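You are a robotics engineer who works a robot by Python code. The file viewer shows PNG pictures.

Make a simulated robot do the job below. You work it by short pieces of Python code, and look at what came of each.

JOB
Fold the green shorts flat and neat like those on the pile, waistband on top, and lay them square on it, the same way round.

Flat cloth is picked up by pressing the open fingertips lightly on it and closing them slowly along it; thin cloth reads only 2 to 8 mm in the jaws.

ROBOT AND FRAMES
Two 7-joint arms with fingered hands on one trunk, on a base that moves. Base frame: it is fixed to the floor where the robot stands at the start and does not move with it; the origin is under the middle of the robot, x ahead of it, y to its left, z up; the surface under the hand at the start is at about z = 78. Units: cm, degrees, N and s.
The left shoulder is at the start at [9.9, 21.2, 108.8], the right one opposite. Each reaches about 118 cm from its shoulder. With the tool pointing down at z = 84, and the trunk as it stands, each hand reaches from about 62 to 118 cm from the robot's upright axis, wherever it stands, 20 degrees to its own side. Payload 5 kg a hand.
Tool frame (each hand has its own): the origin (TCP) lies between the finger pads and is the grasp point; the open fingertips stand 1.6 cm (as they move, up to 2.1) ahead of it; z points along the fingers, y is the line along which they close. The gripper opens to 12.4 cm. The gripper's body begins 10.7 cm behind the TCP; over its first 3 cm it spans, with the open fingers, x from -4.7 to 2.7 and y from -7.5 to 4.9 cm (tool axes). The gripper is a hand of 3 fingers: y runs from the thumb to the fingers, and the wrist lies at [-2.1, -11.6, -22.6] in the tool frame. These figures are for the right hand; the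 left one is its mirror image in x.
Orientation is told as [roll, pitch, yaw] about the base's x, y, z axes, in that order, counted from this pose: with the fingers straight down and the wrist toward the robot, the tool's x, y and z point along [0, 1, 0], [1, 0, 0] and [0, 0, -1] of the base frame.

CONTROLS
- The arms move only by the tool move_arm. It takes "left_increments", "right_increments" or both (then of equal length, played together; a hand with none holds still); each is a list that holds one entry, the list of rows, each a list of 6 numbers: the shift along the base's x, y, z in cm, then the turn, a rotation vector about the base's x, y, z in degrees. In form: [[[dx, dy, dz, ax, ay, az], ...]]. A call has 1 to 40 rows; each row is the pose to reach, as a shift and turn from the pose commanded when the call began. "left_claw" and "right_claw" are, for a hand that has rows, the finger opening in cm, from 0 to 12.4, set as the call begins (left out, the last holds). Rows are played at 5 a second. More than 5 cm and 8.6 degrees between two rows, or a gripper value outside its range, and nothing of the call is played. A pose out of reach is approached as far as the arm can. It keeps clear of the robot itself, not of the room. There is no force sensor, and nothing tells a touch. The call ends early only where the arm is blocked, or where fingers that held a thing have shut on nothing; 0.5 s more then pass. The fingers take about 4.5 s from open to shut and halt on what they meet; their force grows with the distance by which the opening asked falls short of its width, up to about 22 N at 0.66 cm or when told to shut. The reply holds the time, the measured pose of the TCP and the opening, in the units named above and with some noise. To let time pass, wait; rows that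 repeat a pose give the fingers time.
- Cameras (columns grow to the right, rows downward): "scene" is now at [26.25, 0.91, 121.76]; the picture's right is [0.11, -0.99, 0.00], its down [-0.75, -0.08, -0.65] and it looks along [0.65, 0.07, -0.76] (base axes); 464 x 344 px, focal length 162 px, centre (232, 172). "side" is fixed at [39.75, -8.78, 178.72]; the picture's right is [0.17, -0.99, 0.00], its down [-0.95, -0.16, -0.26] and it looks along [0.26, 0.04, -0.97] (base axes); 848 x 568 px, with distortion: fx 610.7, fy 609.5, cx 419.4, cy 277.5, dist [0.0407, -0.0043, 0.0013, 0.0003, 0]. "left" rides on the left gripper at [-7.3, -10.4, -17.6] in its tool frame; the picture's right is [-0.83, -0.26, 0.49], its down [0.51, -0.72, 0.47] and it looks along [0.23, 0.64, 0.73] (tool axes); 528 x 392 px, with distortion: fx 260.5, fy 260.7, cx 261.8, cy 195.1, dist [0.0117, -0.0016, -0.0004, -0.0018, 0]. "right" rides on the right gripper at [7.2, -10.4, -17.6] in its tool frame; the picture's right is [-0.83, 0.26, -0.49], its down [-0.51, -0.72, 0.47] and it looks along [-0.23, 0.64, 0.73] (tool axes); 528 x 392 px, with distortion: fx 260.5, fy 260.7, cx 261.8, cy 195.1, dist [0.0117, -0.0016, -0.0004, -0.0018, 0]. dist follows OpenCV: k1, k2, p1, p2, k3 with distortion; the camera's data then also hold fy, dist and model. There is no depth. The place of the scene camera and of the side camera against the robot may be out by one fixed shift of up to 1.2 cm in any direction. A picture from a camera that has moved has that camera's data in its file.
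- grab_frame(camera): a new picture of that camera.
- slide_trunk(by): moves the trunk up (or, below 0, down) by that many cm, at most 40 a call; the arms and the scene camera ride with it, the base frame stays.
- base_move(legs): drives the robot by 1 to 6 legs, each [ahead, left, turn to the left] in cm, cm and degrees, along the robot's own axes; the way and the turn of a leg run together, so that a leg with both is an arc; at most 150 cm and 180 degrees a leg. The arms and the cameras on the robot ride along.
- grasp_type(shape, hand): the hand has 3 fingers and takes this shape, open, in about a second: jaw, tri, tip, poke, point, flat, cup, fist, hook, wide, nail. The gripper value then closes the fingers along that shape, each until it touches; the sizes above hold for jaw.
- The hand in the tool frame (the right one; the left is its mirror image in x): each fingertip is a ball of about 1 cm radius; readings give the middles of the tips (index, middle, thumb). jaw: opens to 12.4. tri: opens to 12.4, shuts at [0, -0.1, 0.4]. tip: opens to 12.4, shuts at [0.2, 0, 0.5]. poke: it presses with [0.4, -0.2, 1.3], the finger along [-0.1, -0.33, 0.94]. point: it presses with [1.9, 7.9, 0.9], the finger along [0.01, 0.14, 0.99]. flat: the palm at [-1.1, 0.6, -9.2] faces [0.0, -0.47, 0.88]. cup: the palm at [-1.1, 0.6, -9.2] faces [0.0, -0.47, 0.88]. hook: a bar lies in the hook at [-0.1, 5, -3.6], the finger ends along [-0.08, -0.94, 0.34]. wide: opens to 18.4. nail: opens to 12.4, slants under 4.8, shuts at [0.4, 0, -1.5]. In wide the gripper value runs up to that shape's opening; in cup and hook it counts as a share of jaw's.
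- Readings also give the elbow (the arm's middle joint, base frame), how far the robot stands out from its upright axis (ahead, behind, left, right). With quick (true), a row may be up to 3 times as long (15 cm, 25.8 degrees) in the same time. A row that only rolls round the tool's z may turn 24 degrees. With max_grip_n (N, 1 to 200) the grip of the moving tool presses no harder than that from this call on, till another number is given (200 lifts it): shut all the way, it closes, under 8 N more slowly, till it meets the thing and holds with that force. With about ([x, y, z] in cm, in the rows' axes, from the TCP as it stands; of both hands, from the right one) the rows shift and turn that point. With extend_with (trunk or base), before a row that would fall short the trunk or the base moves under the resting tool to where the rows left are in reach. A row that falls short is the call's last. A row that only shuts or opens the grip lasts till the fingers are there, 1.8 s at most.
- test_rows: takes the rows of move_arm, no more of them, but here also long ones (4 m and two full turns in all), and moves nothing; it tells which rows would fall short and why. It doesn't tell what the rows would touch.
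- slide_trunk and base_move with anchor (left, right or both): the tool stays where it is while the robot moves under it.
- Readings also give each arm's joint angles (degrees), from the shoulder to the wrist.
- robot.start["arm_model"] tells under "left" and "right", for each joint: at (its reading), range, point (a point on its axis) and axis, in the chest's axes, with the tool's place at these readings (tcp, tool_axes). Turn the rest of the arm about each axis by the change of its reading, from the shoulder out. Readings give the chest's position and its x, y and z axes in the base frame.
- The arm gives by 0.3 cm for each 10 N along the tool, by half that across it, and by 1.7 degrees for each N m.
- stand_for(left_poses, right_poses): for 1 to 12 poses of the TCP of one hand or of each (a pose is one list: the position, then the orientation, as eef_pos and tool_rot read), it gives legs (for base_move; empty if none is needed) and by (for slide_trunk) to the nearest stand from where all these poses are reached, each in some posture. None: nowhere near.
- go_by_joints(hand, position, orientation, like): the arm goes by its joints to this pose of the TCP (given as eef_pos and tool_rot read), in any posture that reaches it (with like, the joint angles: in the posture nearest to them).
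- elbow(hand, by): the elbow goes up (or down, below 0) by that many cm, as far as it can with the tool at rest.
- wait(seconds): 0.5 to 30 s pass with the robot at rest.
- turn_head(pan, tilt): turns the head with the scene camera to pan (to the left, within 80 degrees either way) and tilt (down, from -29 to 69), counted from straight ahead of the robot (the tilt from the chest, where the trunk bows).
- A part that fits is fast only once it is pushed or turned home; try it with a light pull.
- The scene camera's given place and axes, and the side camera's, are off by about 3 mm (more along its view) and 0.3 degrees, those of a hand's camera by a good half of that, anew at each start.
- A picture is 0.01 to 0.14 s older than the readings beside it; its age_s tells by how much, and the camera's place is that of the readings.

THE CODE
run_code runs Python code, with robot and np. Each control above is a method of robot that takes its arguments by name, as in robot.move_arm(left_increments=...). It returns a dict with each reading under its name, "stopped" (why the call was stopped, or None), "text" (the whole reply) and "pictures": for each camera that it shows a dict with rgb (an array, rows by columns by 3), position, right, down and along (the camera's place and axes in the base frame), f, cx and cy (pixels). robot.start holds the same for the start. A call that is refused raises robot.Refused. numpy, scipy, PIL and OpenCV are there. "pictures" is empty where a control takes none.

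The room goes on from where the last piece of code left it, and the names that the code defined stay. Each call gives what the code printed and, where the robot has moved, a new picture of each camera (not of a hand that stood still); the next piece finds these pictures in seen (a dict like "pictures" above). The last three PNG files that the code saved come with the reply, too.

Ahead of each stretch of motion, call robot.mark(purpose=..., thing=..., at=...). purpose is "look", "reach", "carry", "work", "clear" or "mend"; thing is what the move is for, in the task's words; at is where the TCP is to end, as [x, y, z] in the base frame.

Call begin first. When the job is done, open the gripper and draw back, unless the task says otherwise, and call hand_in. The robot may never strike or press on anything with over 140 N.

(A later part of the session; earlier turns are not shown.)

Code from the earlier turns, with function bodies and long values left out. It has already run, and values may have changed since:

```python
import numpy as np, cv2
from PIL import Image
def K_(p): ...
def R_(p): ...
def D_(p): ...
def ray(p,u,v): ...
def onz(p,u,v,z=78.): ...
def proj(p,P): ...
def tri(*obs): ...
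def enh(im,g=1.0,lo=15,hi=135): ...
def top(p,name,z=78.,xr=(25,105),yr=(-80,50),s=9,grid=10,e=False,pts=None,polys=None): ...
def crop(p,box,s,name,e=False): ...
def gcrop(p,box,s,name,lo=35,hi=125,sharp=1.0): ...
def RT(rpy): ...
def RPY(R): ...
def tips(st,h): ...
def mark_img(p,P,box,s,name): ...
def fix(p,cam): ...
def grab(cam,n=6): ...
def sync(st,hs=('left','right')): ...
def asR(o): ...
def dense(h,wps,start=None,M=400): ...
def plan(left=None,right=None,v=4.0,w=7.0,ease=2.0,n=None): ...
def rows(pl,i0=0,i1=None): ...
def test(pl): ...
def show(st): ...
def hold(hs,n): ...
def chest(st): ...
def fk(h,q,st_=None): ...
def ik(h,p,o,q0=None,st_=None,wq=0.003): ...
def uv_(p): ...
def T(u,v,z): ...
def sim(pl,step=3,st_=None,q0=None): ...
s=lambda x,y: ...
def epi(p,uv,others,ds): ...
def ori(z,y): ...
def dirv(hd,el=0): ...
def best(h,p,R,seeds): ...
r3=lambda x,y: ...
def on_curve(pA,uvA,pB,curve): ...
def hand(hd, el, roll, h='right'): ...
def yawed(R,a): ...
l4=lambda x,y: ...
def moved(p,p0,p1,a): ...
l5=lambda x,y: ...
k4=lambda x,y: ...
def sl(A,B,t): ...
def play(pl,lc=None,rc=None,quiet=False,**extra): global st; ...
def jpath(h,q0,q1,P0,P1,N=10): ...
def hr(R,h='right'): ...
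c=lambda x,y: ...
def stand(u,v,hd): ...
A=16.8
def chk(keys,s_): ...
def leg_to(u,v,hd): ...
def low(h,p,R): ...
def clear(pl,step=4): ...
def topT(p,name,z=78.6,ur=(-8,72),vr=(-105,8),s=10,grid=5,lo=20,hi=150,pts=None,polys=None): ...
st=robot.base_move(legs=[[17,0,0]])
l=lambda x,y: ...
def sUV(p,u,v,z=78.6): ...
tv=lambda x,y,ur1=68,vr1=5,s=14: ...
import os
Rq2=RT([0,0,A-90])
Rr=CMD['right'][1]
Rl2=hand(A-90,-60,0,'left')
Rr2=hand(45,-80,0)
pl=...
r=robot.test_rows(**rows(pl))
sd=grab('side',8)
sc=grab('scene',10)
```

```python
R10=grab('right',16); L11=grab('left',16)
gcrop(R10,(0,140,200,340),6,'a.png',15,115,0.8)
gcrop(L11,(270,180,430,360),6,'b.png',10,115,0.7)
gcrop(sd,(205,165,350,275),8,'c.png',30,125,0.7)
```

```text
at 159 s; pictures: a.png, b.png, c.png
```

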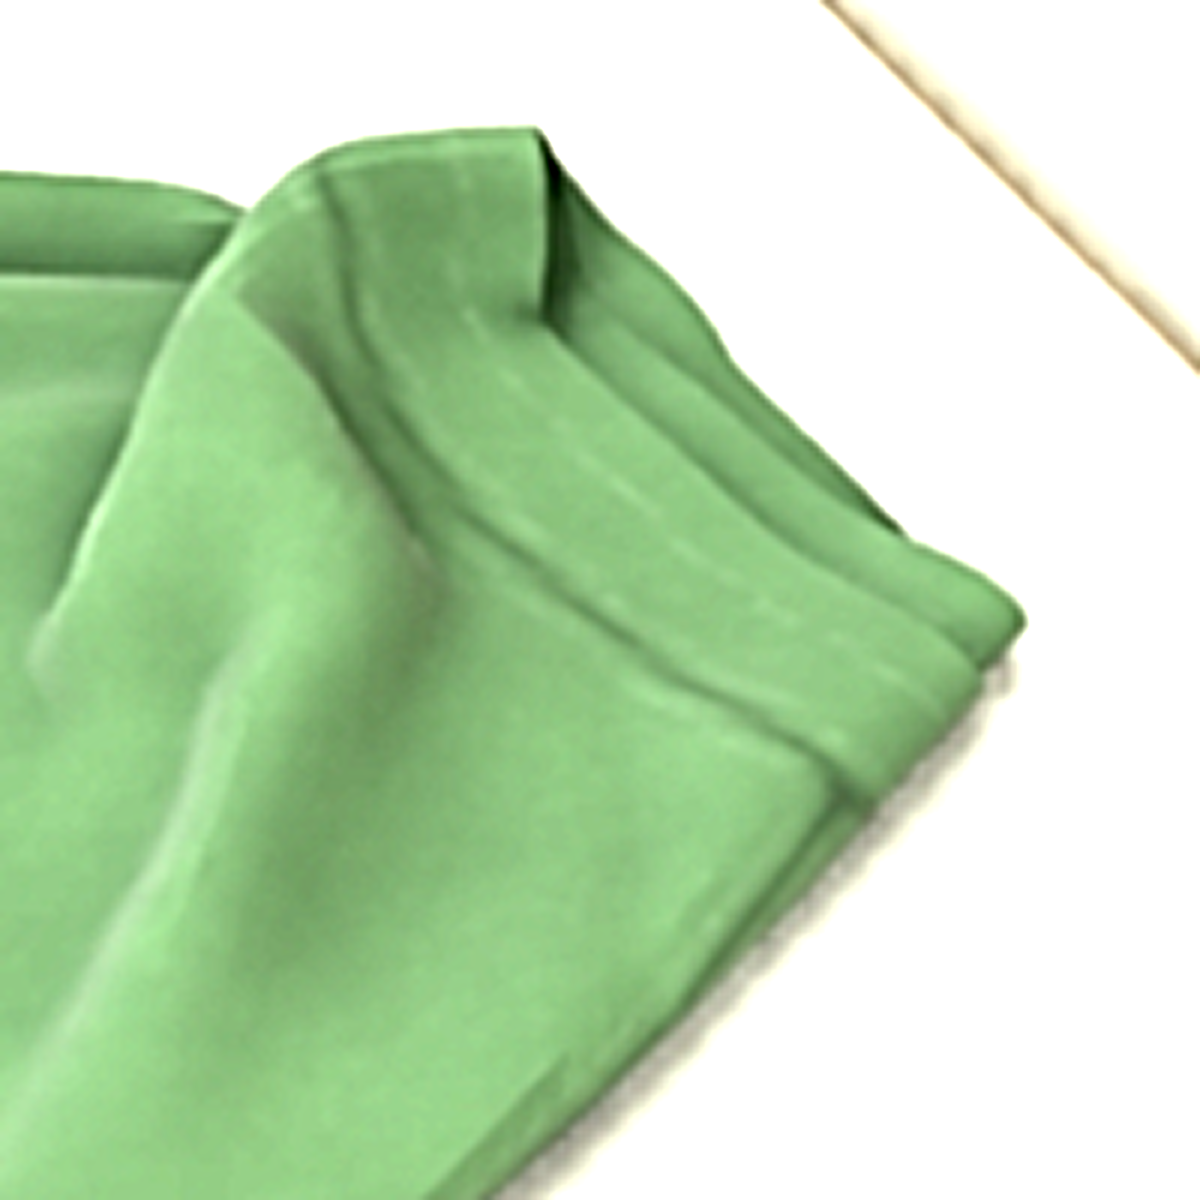

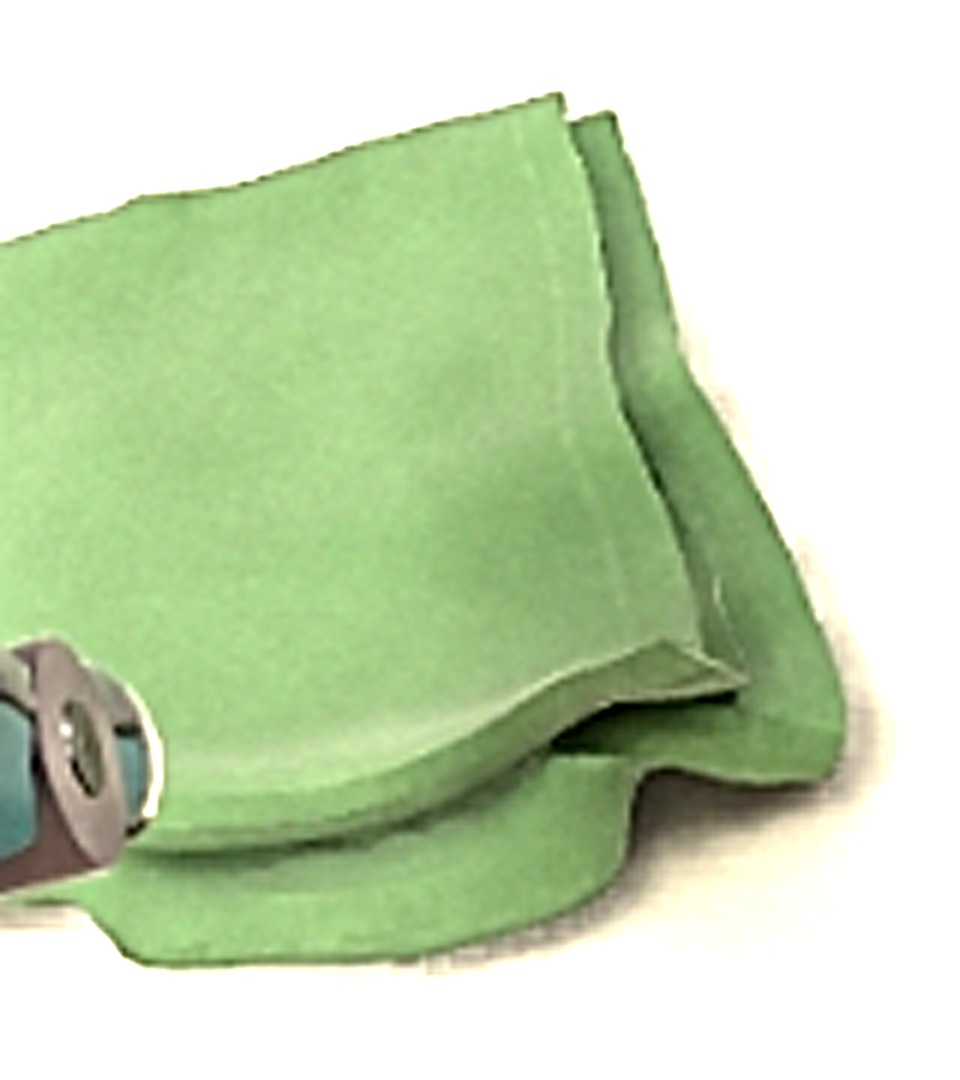

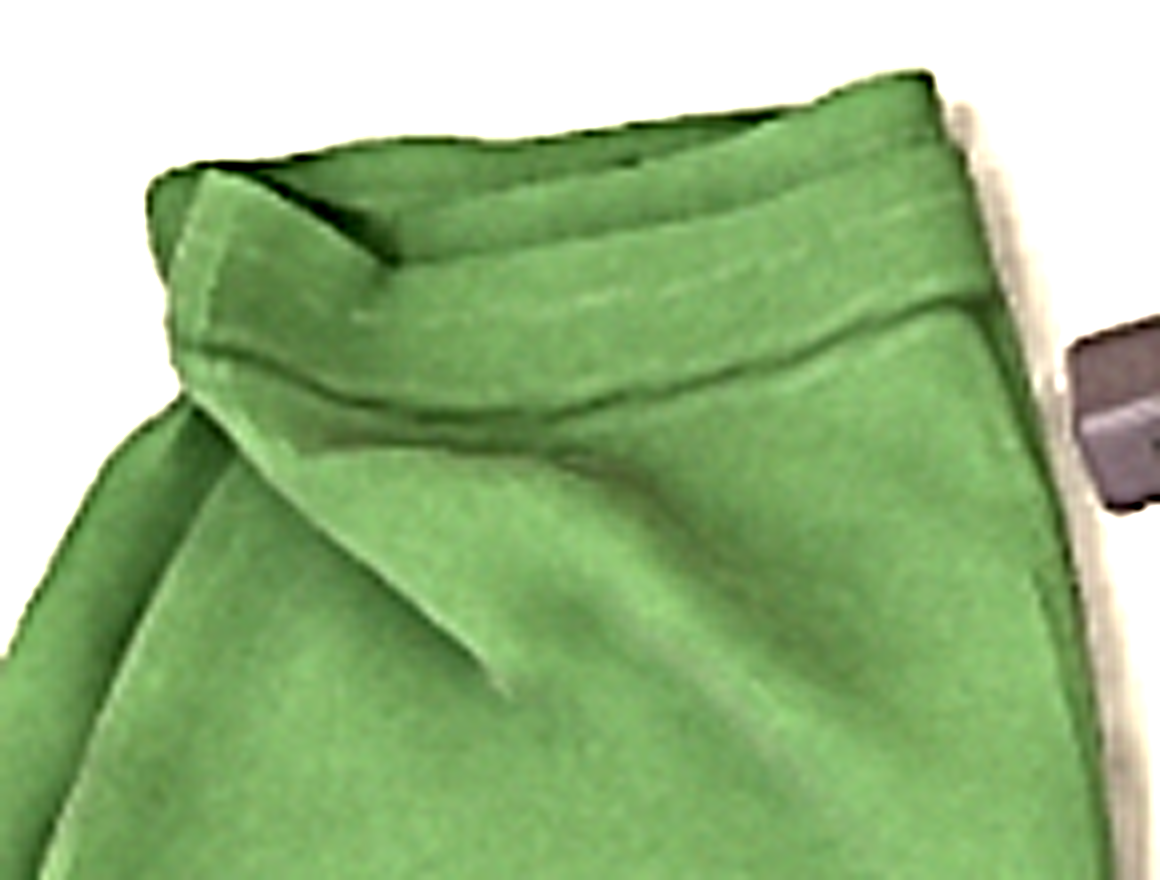

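```python
s=lambda x,y:(205+x/8-.5,165+y/8-.5); r=lambda x,y:(x/6-.5,140+y/6-.5); c=lambda x,y:(160+x/9-.5,120+y/9-.5)
for k,o in {'tip':[(sd,*s(210,172)),(R10,*r(537,128)),(sc,*c(510,182))],'lineend':[(sd,*s(190,350)),(R10,*r(320,168))],'kink':[(sd,*s(400,265)),(R10,*r(543,322))],'foldin':[(sd,*s(932,73)),(R10,*r(1025,620))],'foldout':[(sd,*s(955,142)),(R10,*r(980,672))],
 'pleatend':[(sd,*s(508,690)),(R10,*r(35,660))],'line':[(sd,*s(945,300)),(R10,*r(828,760))],'ridge':[(sd,*s(300,458)),(R10,*r(240,295))]}.items():
    X,e=tri(*o); print(k,uv_(X).round(1),X[2].round(2),e)
l=lambda x,y:(270+x/6-.5,180+y/6-.5); tv=lambda x,y:(68-y/17,5-x/17)
for k,a,b in [('topcorner',l(745,686),tv(200,912)),('topcrest',l(665,645),tv(187,895)),('botcorner',l(835,770),tv(207,935)),('topinner',l(562,93),tv(611,928)),('botinner',l(615,113),tv(583,946)),('arch',l(640,770),tv(190,853))]:
    X,e=tri((L11,*a),(sd,*sUV(sd,*b))); print(k,uv_(X).round(1),X[2].round(2),e)
```

```text
tip [ 56.5 -19. ] 83.06 [0.23, 0.2, 0.26]
lineend [ 52.7 -18.5] 82.86 [0.21, 0.21]
kink [ 54.5 -22.6] 81.42 [0.07, 0.07]
foldin [ 56.8 -34.1] 82.61 [0.12, 0.12]
foldout [ 54.7 -34.6] 83.64 [0.12, 0.12]
pleatend [ 45.3 -23.8] 79.81 [0.01, 0.01]
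line [ 50.6 -34.3] 85.22 [0.03, 0.03]
ridge [ 50.  -20.6] 82.82 [0.22, 0.22]
topcorner [14.1 -7.6] 80.61 [0.2, 0.2]
topcrest [15.  -7.5] 82.42 [0.21, 0.21]
botcorner [13.1 -7. ] 78.24 [0.07, 0.07]
topinner [ 13.3 -31. ] 78.85 [0.13, 0.13]
botinner [ 12.2 -29.3] 78.54 [0.21, 0.21]
arch [17.1 -6.8] 79.97 [0.67, 0.67]
at 159 s; pictures: none, as the robot has not moved
```

```python
print(uv_(R10['position']),R10['position'][2])
for k,o in {'foldin':[(sd,*s(932,73)),(sc,*c(727,210))],'foldin3':[(sd,*s(932,73)),(sc,*c(727,210)),(R10,*r(1025,620))],'line':[(sd,*s(945,300)),(sc,*c(700,262))],'linemid':[(sd,*s(560,418)),(R10,*r(465,512))],'linemid2':[(sd,*s(800,355)),(R10,*r(670,672))]}.items():
    X,e=tri(*o); print(k,uv_(X).round(1),X[2].round(2),e)
for z in (80,83):
    ims=[]
    for p in (R10,sc,sd):
        topT(p,'t.png',z=z,ur=(40,63),vr=(-40,-10),s=14,grid=5,lo=15,hi=125); ims.append(np.array(Image.open('t.png')))
    Image.fromarray(np.hstack(ims)).save('z%d.png'%z)
os.remove('t.png')
```

```text
[ 38.05445214 -39.78707922] 112.56
foldin [ 57.7 -33.5] 81.13 [0.56, 0.56]
foldin3 [ 57.8 -33.5] 81.03 [0.48, 0.63, 0.15]
line [ 52.6 -32.7] 80.84 [1.11, 1.11]
linemid [ 50.7 -25.7] 81.53 [0.17, 0.17]
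linemid2 [ 50.4 -31.1] 83.82 [0.05, 0.05]
at 159 s; pictures: z80.png, z83.png
```

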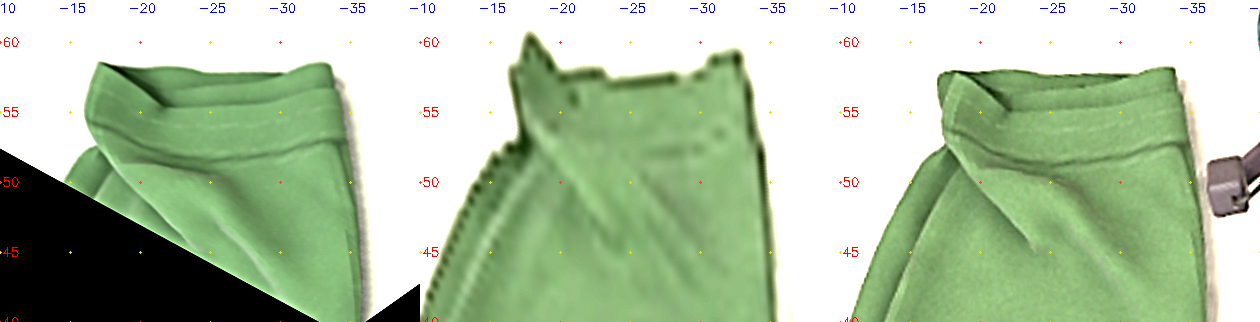

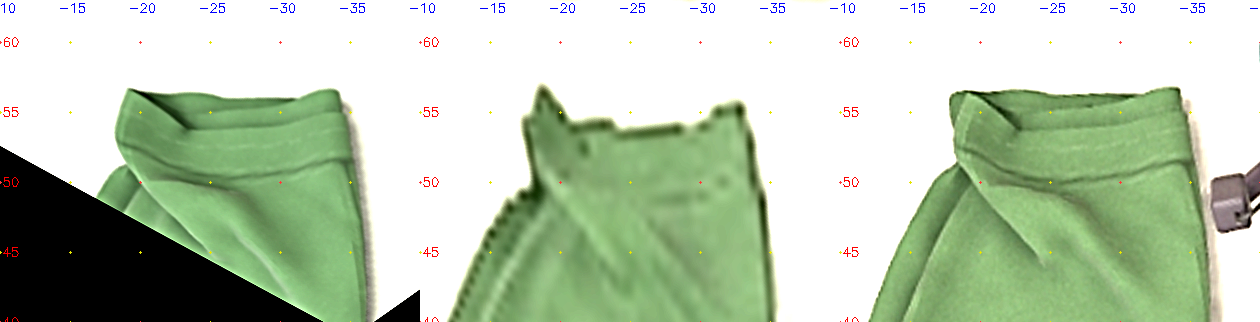

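```python
gcrop(L11,(160,275,240,345),12,'a.png',5,115,0.7)
gcrop(sc,(205,135,250,165),22,'b.png',15,135,0.5)
qR=st['right_joint angles']
for o in [(85,-68,0),(95,-68,0),(107,-68,0),(85,-68,-10),(75,-70,0),(100,-60,-10),(90,-60,0)]:
    print(o,best('right',T(54,-33.3,80.6),hand(*o),[qR,[100,20,-130,40,-150,-50,-130]]))
qL=st['left_joint angles']
for P,R in [(T(54.3,-19.7,82),RT([0,0,A-90])),(T(54.3,-19.7,82),hand(A-80,-70,0,'left')),(T(58,-18.5,83),hand(A-80,-60,0,'left')),(T(56,-24,82),RT([0,0,A])),(T(56,-24,82),RT([0,15,A])),(T(56,-24,82),RT([0,25,A-15])),(T(30,-24,104),RT([0,0,A])),(T(6,-24,83),RT([0,0,A])),(T(6,-24,83),RT([0,-20,A])),(T(6,-24,83),RT([0,-10,A-20]))]:
    print(uv_(P).round(),RPY(R).round(),best('left',P,R,[qL,[70,40,-60,80,50,-60,40]]))
```

```text
(85, -68, 0) q[108, 12, -137, 48, -149, -35, -112] elb[50, -28, 122] wr[78, -5, 97] | q[108, 12, -137, 48, -149, -35, -112] elb[50, -28, 122] wr[78, -5, 97]
(95, -68, 0) q[105, 8, -139, 34, -154, -50, -109] elb[49, -24, 119] wr[82, -5, 97] | q[104, 8, -139, 34, -154, -50, -109] elb[49, -24, 119] wr[82, -5, 97]
(107, -68, 0) no(0.9,1.5) | no(0.9,1.5)
(85, -68, -10) q[106, 10, -139, 41, -153, -45, -114] elb[49, -26, 121] wr[80, -5, 97] | q[106, 10, -139, 41, -153, -45, -114] elb[49, -26, 121] wr[80, -5, 97]
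(75, -70, 0) q[111, 15, -136, 57, -142, -21, -114] elb[50, -30, 124] wr[75, -4, 98] | q[111, 15, -136, 57, -142, -21, -114] elb[50, -30, 124] wr[75, -4, 98]
(100, -60, -10) no(1.0,1.8) | no(1.0,1.8)
(90, -60, 0) q[103, 13, -133, 40, -148, -46, -117] elb[49, -28, 118] wr[80, -7, 94] | q[103, 12, -133, 40, -148, -46, -117] elb[49, -28, 118] wr[80, -7, 94]
[ 54. -20.] [  0.   0. -73.] q[93, 11, -57, 17, 94, -80, -94] elb[32, 26, 114] wr[73, 39, 105] | q[91, 10, -43, 18, 81, -82, -94] elb[32, 25, 114] wr[73, 39, 105]
[ 54. -20.] [  0. -20. -63.] q[85, 17, -44, 25, 104, -76, -93] elb[27, 30, 109] wr[68, 45, 99] | q[83, 15, -30, 25, 91, -79, -92] elb[27, 29, 108] wr[68, 45, 99]
[ 58. -18.] [  0. -30. -63.] no(2.0,3.5) | no(2.0,3.5)
[ 56. -24.] [ 0.  0. 17.] q[74, 20, -48, 67, 27, -65, 34] elb[22, 31, 102] wr[65, 22, 105] | q[82, 25, -64, 67, 36, -60, 43] elb[23, 34, 107] wr[65, 22, 105]
[ 56. -24.] [ 0. 15. 17.] q[84, 16, -57, 52, 44, -71, 28] elb[27, 29, 108] wr[71, 24, 107] | q[88, 18, -65, 52, 50, -68, 31] elb[28, 30, 110] wr[71, 24, 107]
[ 56. -24.] [-0. 25.  2.] q[94, 10, -69, 31, 64, -71, 5] elb[32, 24, 114] wr[76, 26, 107] | q[92, 9, -63, 31, 59, -72, 4] elb[32, 24, 114] wr[76, 26, 107]
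[ 30. -24.] [ 0.  0. 17.] q[76, 40, -49, 122, 39, -98, 57] elb[12, 44, 108] wr[41, 15, 127] | q[92, 47, -68, 122, 47, -89, 67] elb[12, 48, 118] wr[41, 15, 127]
[  6. -24.] [ 0.  0. 17.] no(0.8,3.2) | q[50, 53, -67, 143, 9, -90, 76] elb[-5, 46, 101] wr[18, 8, 106]
[  6. -24.] [  0. -20.  17.] q[17, 44, -46, 144, 154, 76, -117] elb[-20, 36, 93] wr[11, 6, 100] | q[29, 51, -60, 144, -25, -81, 73] elb[-15, 42, 96] wr[11, 6, 100]
[  6. -24.] [  0. -10.  -3.] q[1, 12, -8, 144, 12, -74, -3] elb[-26, 12, 84] wr[14, 12, 103] | q[41, 61, -62, 144, 2, -66, 62] elb[-12, 48, 104] wr[14, 12, 103]
at 159 s; pictures: a.png, b.png
```

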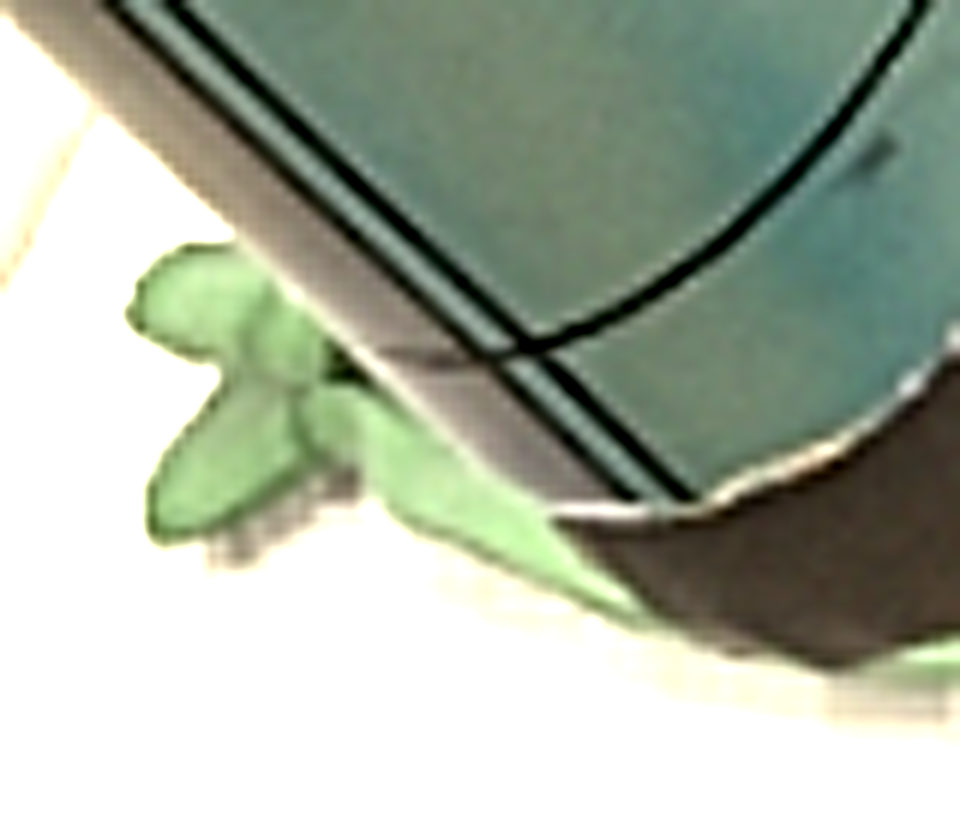

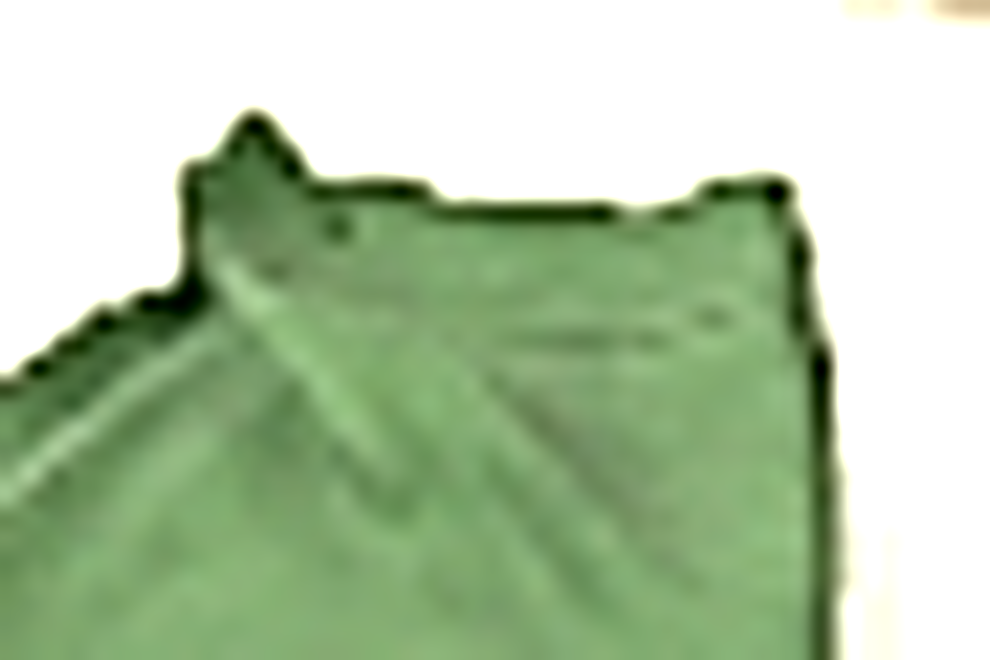

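```python
for o in [(85,-76,0),(80,-78,0),(90,-74,0),(75,-80,0)]:
    print(o,best('right',T(53.3,-33,80.2),hand(*o),[qR]))
Rra=hand(85,-76,0); Rla=hand(A-62,-82,0,'left')
pl=plan(right=[(T(53.3,-36,90),hand(70,-76,0)),(T(53.3,-33.2,85),Rra)],left=[(T(44,-14,94),hand(A-68,-76,0,'left')),(T(54.4,-19.6,87),Rla)],v=3.8)
sim(pl,4); r=robot.test_rows(**rows(pl)); print(r['text'])
```

```text
(85, -76, 0) q[112, 9, -144, 49, -153, -33, -103] elb[50, -25, 125] wr[78, -3, 99]
(80, -78, 0) q[114, 9, -146, 53, -151, -26, -100] elb[50, -25, 127] wr[76, -2, 100]
(90, -74, 0) q[109, 9, -143, 44, -154, -39, -105] elb[49, -25, 123] wr[79, -3, 99]
(75, -80, 0) q[115, 8, -147, 56, -150, -21, -96] elb[50, -25, 128] wr[75, -1, 100]
left 0 [37. 34. 98.] [ -0. -25. -63.] q [ 38.  66. -16. 103. 124. -68. -70.] err 0.0 0.0 elb [-14.  51. 110.] wr [ 30.  53. 114.]
left 4 [51. 32. 97.] [ -0. -19. -57.] q [ 59.  52. -29.  93. 105. -70. -57.] err 0.0 0.0 elb [ -1.  48. 106.] wr [ 43.  48. 114.]
left 8 [65. 29. 93.] [ -0. -13. -50.] q [ 73.  38. -39.  75.  91. -68. -51.] err 0.0 0.0 elb [ 13.  42. 106.] wr [ 56.  43. 113.]
left 12 [74. 27. 87.] [  0.  -8. -45.] q [ 80.  26. -45.  56.  85. -64. -53.] err 0.0 0.0 elb [ 21.  36. 107.] wr [ 66.  39. 108.]
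right 0 [79.  6. 97.] [  0. -10.  38.] q [ 115.   33. -108.   85. -125.   37. -126.] err 0.0 0.0 elb [ 50. -44. 129.] wr [ 69.  -5. 117.]
right 4 [79.  9. 94.] [  0. -12.  54.] q [ 114.   30. -111.   79. -104.   22. -155.] err 0.0 0.0 elb [ 50. -42. 128.] wr [ 71.  -6. 113.]
right 8 [78. 12. 89.] [  0. -14.  73.] q [ 117.   24. -125.   77.  -90.    6. -172.] err 1.7 8.0 elb [ 50. -37. 130.] wr [ 70.  -4. 108.]
right 12 [77. 14. 85.] [  0. -14.  85.] q [ 117.    9. -147.   54. -149.  -32. -103.] err 0.0 0.0 elb [ 50. -26. 130.] wr [ 78.  -3. 104.]
every row is in reach
left fingertips at the last pose, as now bent (base frame): [[76.8, 23.6, 87.1], [78.7, 25.3, 87.1], [71.3, 30.5, 86.0]]
right fingertips at the last pose, as now bent (base frame): [[76.8, 18.5, 85.6], [79.2, 18.4, 85.6], [76.9, 9.7, 83.6]]
at 159 s; pictures: scene, side
```

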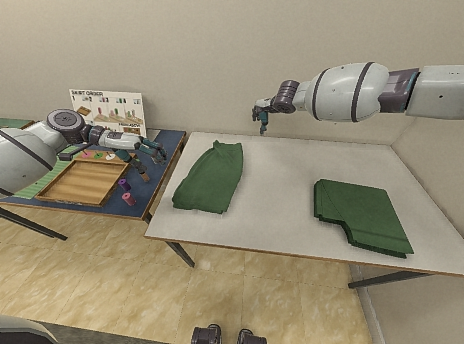

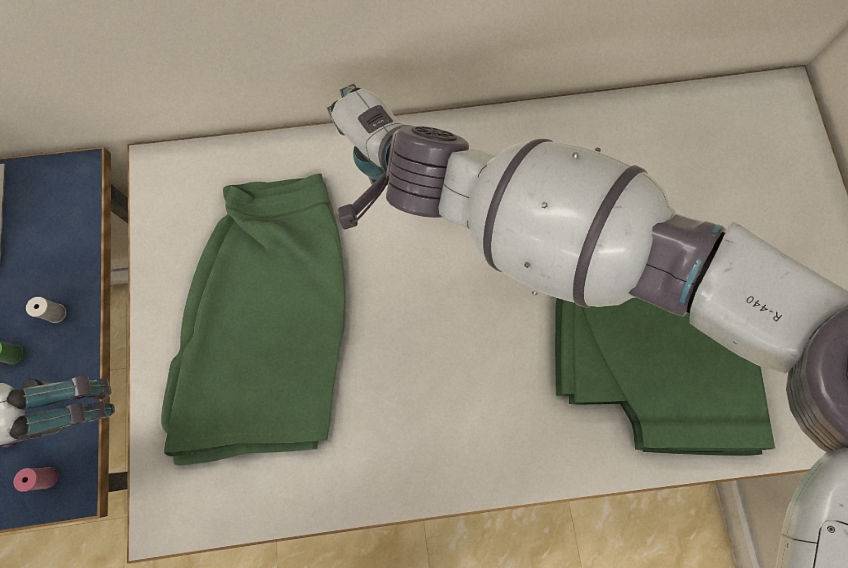

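```python
pl=plan(right=[(T(53.3,-36,90.5),hand(60,-68,0)),(T(53.3,-33.3,85),Rra)],left=[(T(44,-14,94),hand(A-68,-76,0,'left')),(T(54.4,-19.6,87),Rla)],v=3.8)
r=robot.test_rows(**rows(pl)); print(r['text'])
robot.mark(purpose='reach',thing='waistband of the green shorts',at=list(map(float,T(54.4,-19.7,82.1))))
play(pl,lc=4.6,rc=5)
if np.linalg.norm(np.array(st['right_eef_pos'])-T(53.3,-33.3,85))<.6:
    play(plan(right=[(T(53.3,-33.2,80.25),Rra)],left=[(T(54.4,-19.7,82.1),Rla)],v=2))
    print(uv_(tips(st,'left')).round(1),tips(st,'left')[:,2].round(1),uv_(tips(st,'right')).round(1),tips(st,'right')[:,2].round(1))
L9=grab('left',6); R9=grab('right',6)
a=np.hstack([L9['rgb'][130:392,170:420],R9['rgb'][130:392,110:360]]); gcrop({'rgb':a},(0,0,500,262),3,'a.png',10,125,0.5)
```

```text
every row is in reach
left fingertips at the last pose, as now bent (base frame): [[76.8, 23.6, 87.1], [78.7, 25.3, 87.1], [71.3, 30.5, 86.0]]
right fingertips at the last pose, as now bent (base frame): [[76.9, 18.4, 85.6], [79.3, 18.3, 85.6], [76.9, 9.6, 83.6]]
["left joints allow a turn about the tool's z of: [30.0, -180.0]", "right joints allow a turn about the tool's z of: [170.0, -30.0]"]
t 162.0 stopped: None
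left [74.31, 27.34, 87.07] [0.0, -7.9, -45.3] gap 4.48 q [81.5, 27.5, -49.8, 55.6, 88.3, -62.1, -53.0] elb [21.41, 36.61, 108.0]
right [77.24, 13.94, 85.05] [-0.2, -14.0, 84.9] gap 5.08 q [117.5, 9.8, -146.0, 54.8, -150.8, -31.7, -102.4] elb [49.89, -25.9, 129.61]
["left joints allow a turn about the tool's z of: [30.0, -170.0]", "right joints allow a turn about the tool's z of: [170.0, -30.0]"]
t 163.4 stopped: None
left [74.37, 27.32, 82.13] [0.0, -8.0, -45.3] gap 4.48 q [79.3, 25.2, -48.9, 50.8, 88.3, -60.2, -57.8] elb [21.7, 34.89, 106.2]
right [77.17, 14.02, 80.47] [0.0, -13.8, 84.9] gap 5.08 q [112.5, 8.5, -145.5, 49.6, -150.9, -32.7, -103.6] elb [49.61, -24.89, 125.52]
[[ 55.2 -23. ]
 [ 57.3 -21.8]
 [ 52.9 -16.7]] [82.1 82.  81.3] [[ 53.7 -29.6]
 [ 56.  -30.5]
 [ 52.  -36.3]] [80.9 80.9 79.3]
at 163 s; pictures: scene, right, left, side, a.png
```

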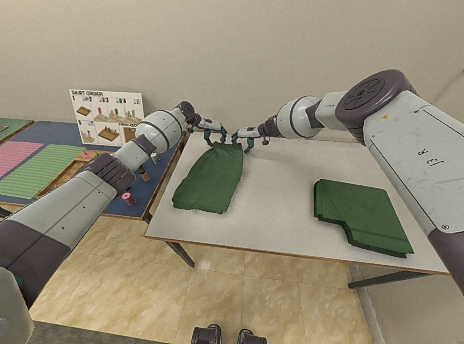

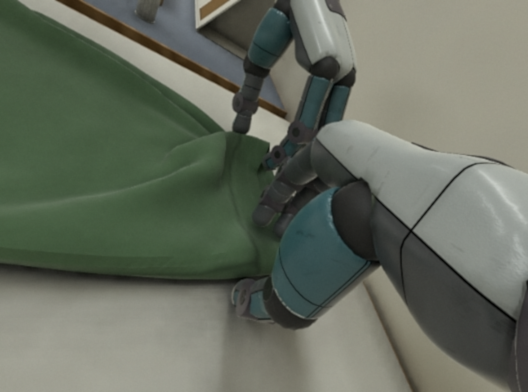

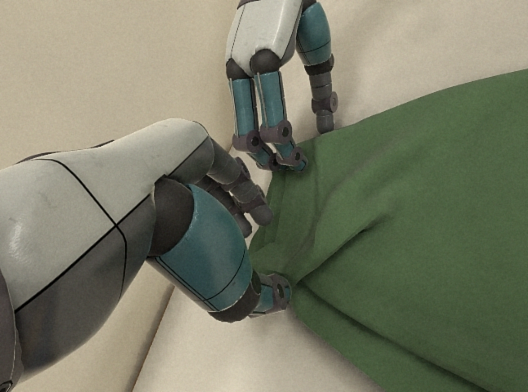

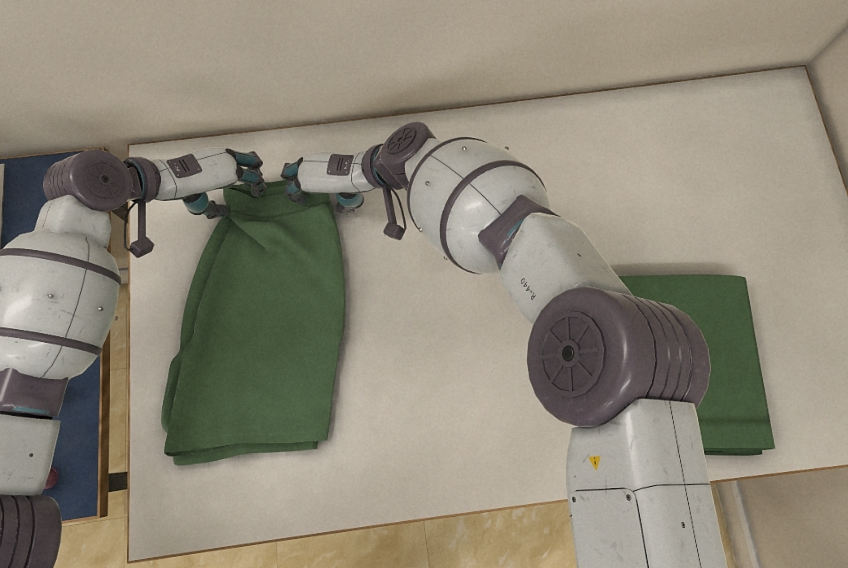

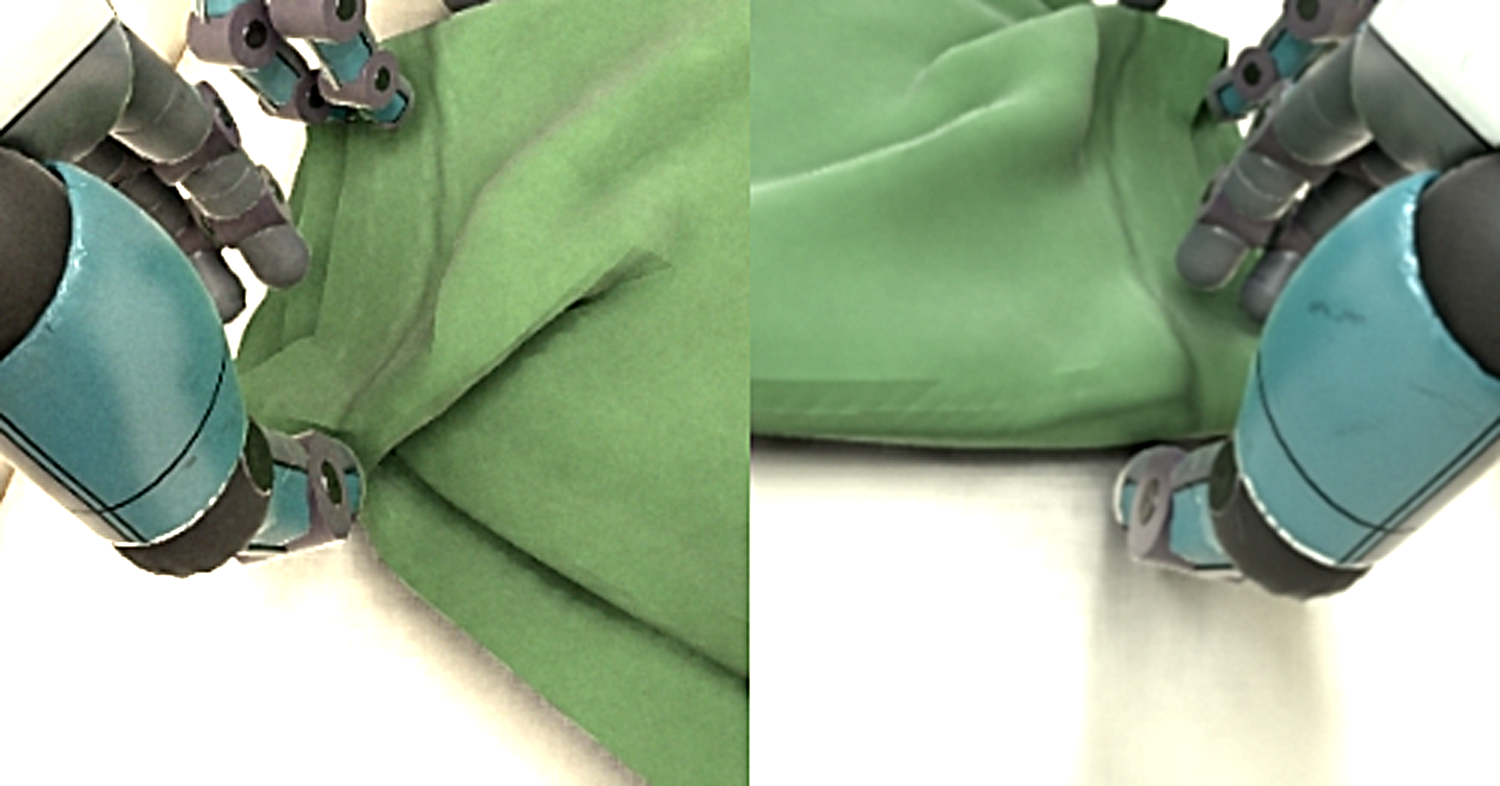

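```python
n=10
pl={'left':[(T(54.4-.4*min(1,i/5),-19.7,82.1-.6*min(1,i/5)),Rla) for i in range(1,n+1)],'right':[(T(53.3,-33.2,80.25-.4*min(1,i/7)),Rra) for i in range(1,n+1)]}
play(pl,lc=0,rc=0)
print(st['left_fingertips'],st['right_fingertips'])
L9=grab('left',6); R9=grab('right',6)
a=np.hstack([L9['rgb'][100:392,170:420],R9['rgb'][100:392,110:360]]); gcrop({'rgb':a},(0,0,500,292),3,'a.png',10,125,0.5)
```

```text
["left joints allow a turn about the tool's z of: [30.0, -180.0]", "right joints allow a turn about the tool's z of: [170.0, -30.0]"]
t 166.6 stopped: None
left [74.02, 27.17, 81.47] [0.0, -8.0, -45.3] gap 0.0 q [78.6, 25.4, -48.8, 51.4, 88.1, -59.8, -57.7] elb [21.4, 34.9, 105.7]
right [77.18, 14.07, 80.19] [-0.1, -13.9, 84.9] gap 0.0 q [112.1, 8.4, -145.3, 49.2, -150.9, -32.7, -103.8] elb [49.59, -24.79, 125.2]
[[-0.44, 0.42, 0.45], [1.55, 0.51, 0.35], [0.56, -0.48, 0.32]] [[0.37, 0.38, 0.49], [-1.64, 0.37, 0.44], [-0.11, -1.6, 0.36]]
at 167 s; pictures: scene, right, left, side, a.png
```

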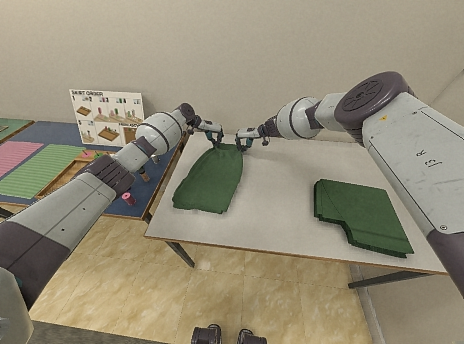

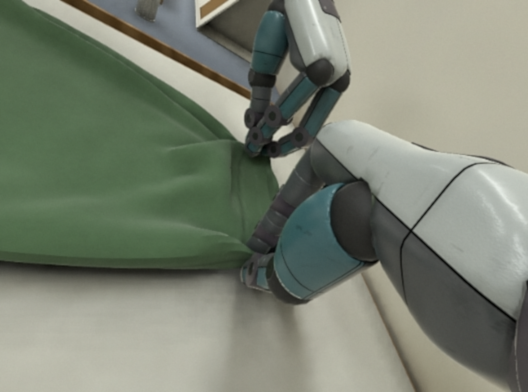

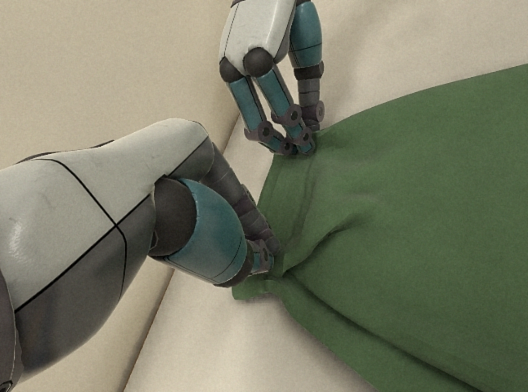

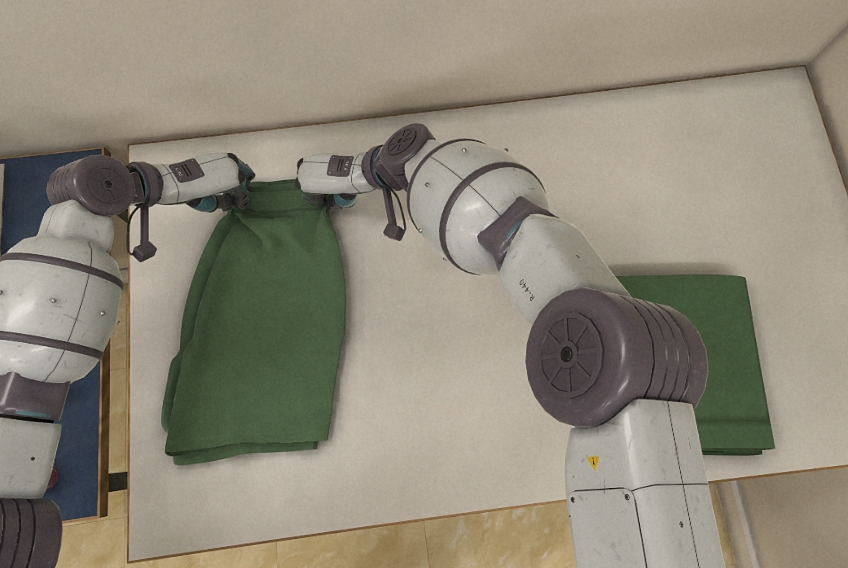

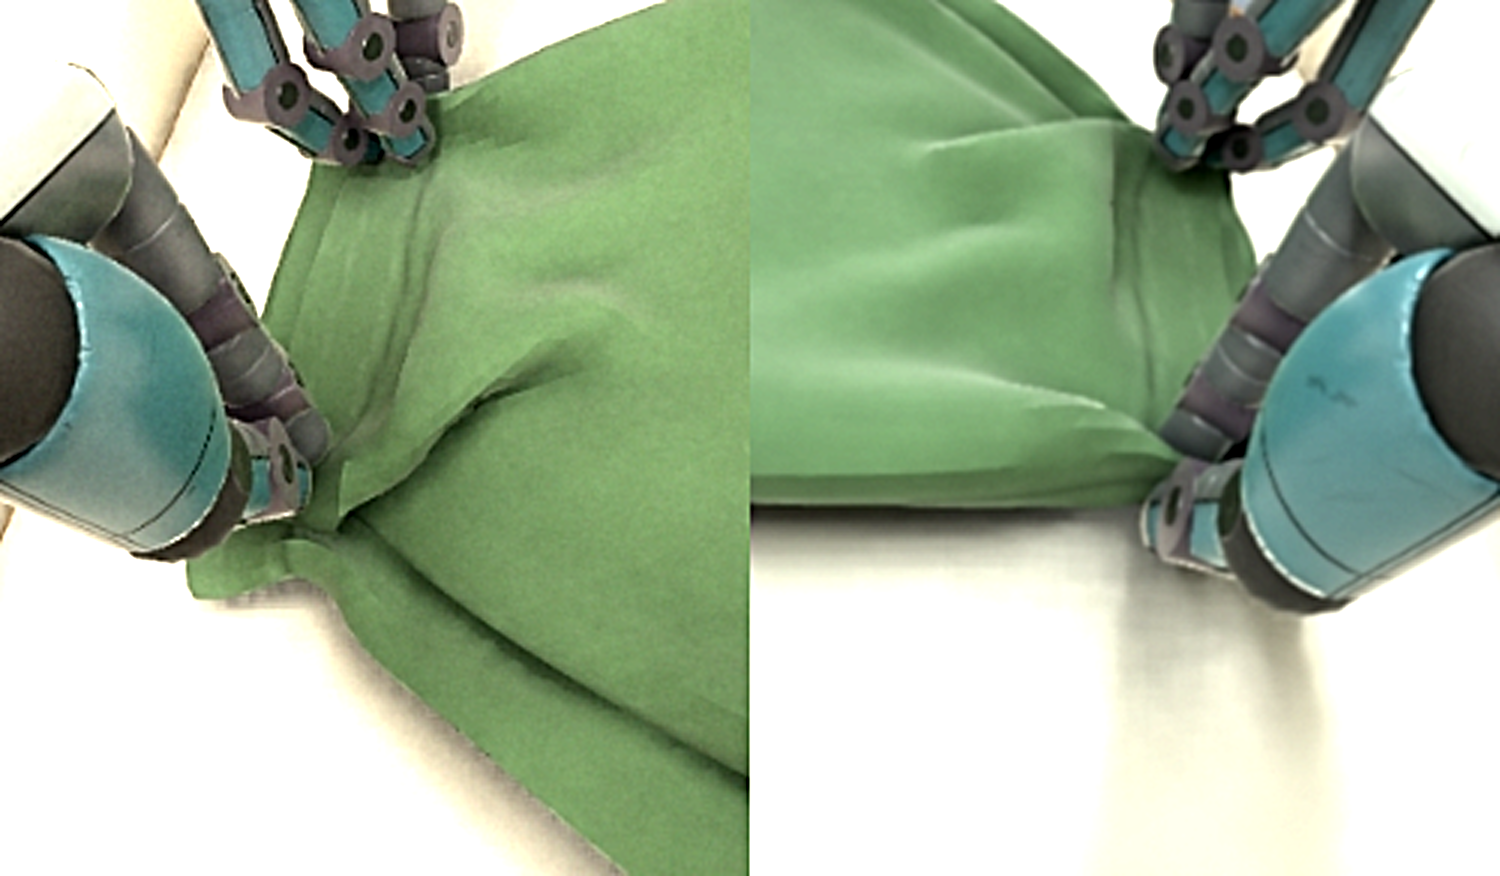

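```python
robot.mark(purpose='work',thing='waistband of the green shorts',at=list(map(float,T(57.6,-18.2,82.3))))
play(plan(left=[(T(55.5,-19,82.5),Rla),(T(57.6,-18.2,82.3),Rla)],v=1.3))
print(st['left_fingertips'],st['right_fingertips'])
L9=grab('left',6); R9=grab('right',6); sd=grab('side',4)
a=np.hstack([L9['rgb'][100:392,170:420],R9['rgb'][100:392,110:360]]); gcrop({'rgb':a},(0,0,500,292),3,'a.png',10,125,0.5)
topT(sd,'b.png',ur=(5,68),vr=(-50,5),s=15)
```

```text
["left joints allow a turn about the tool's z of: [10.0, -160.0]"]
t 168.2 stopped: None
left [77.04, 29.62, 82.32] [0.0, -8.0, -45.3] gap 0.0 q [83.5, 20.5, -47.2, 37.9, 89.6, -62.2, -65.7] elb [25.41, 32.2, 108.5]
right [77.19, 14.07, 80.19] [-0.1, -13.9, 84.9] gap 0.0 q [112.1, 8.4, -145.3, 49.2, -150.8, -32.7, -103.8] elb [49.59, -24.79, 125.2]
[[-0.94, 0.16, 0.53], [1.57, 0.47, 0.43], [0.21, -0.35, 0.29]] [[0.37, 0.38, 0.49], [-1.64, 0.37, 0.44], [-0.11, -1.6, 0.36]]
at 169 s; pictures: scene, left, side, a.png, b.png
```

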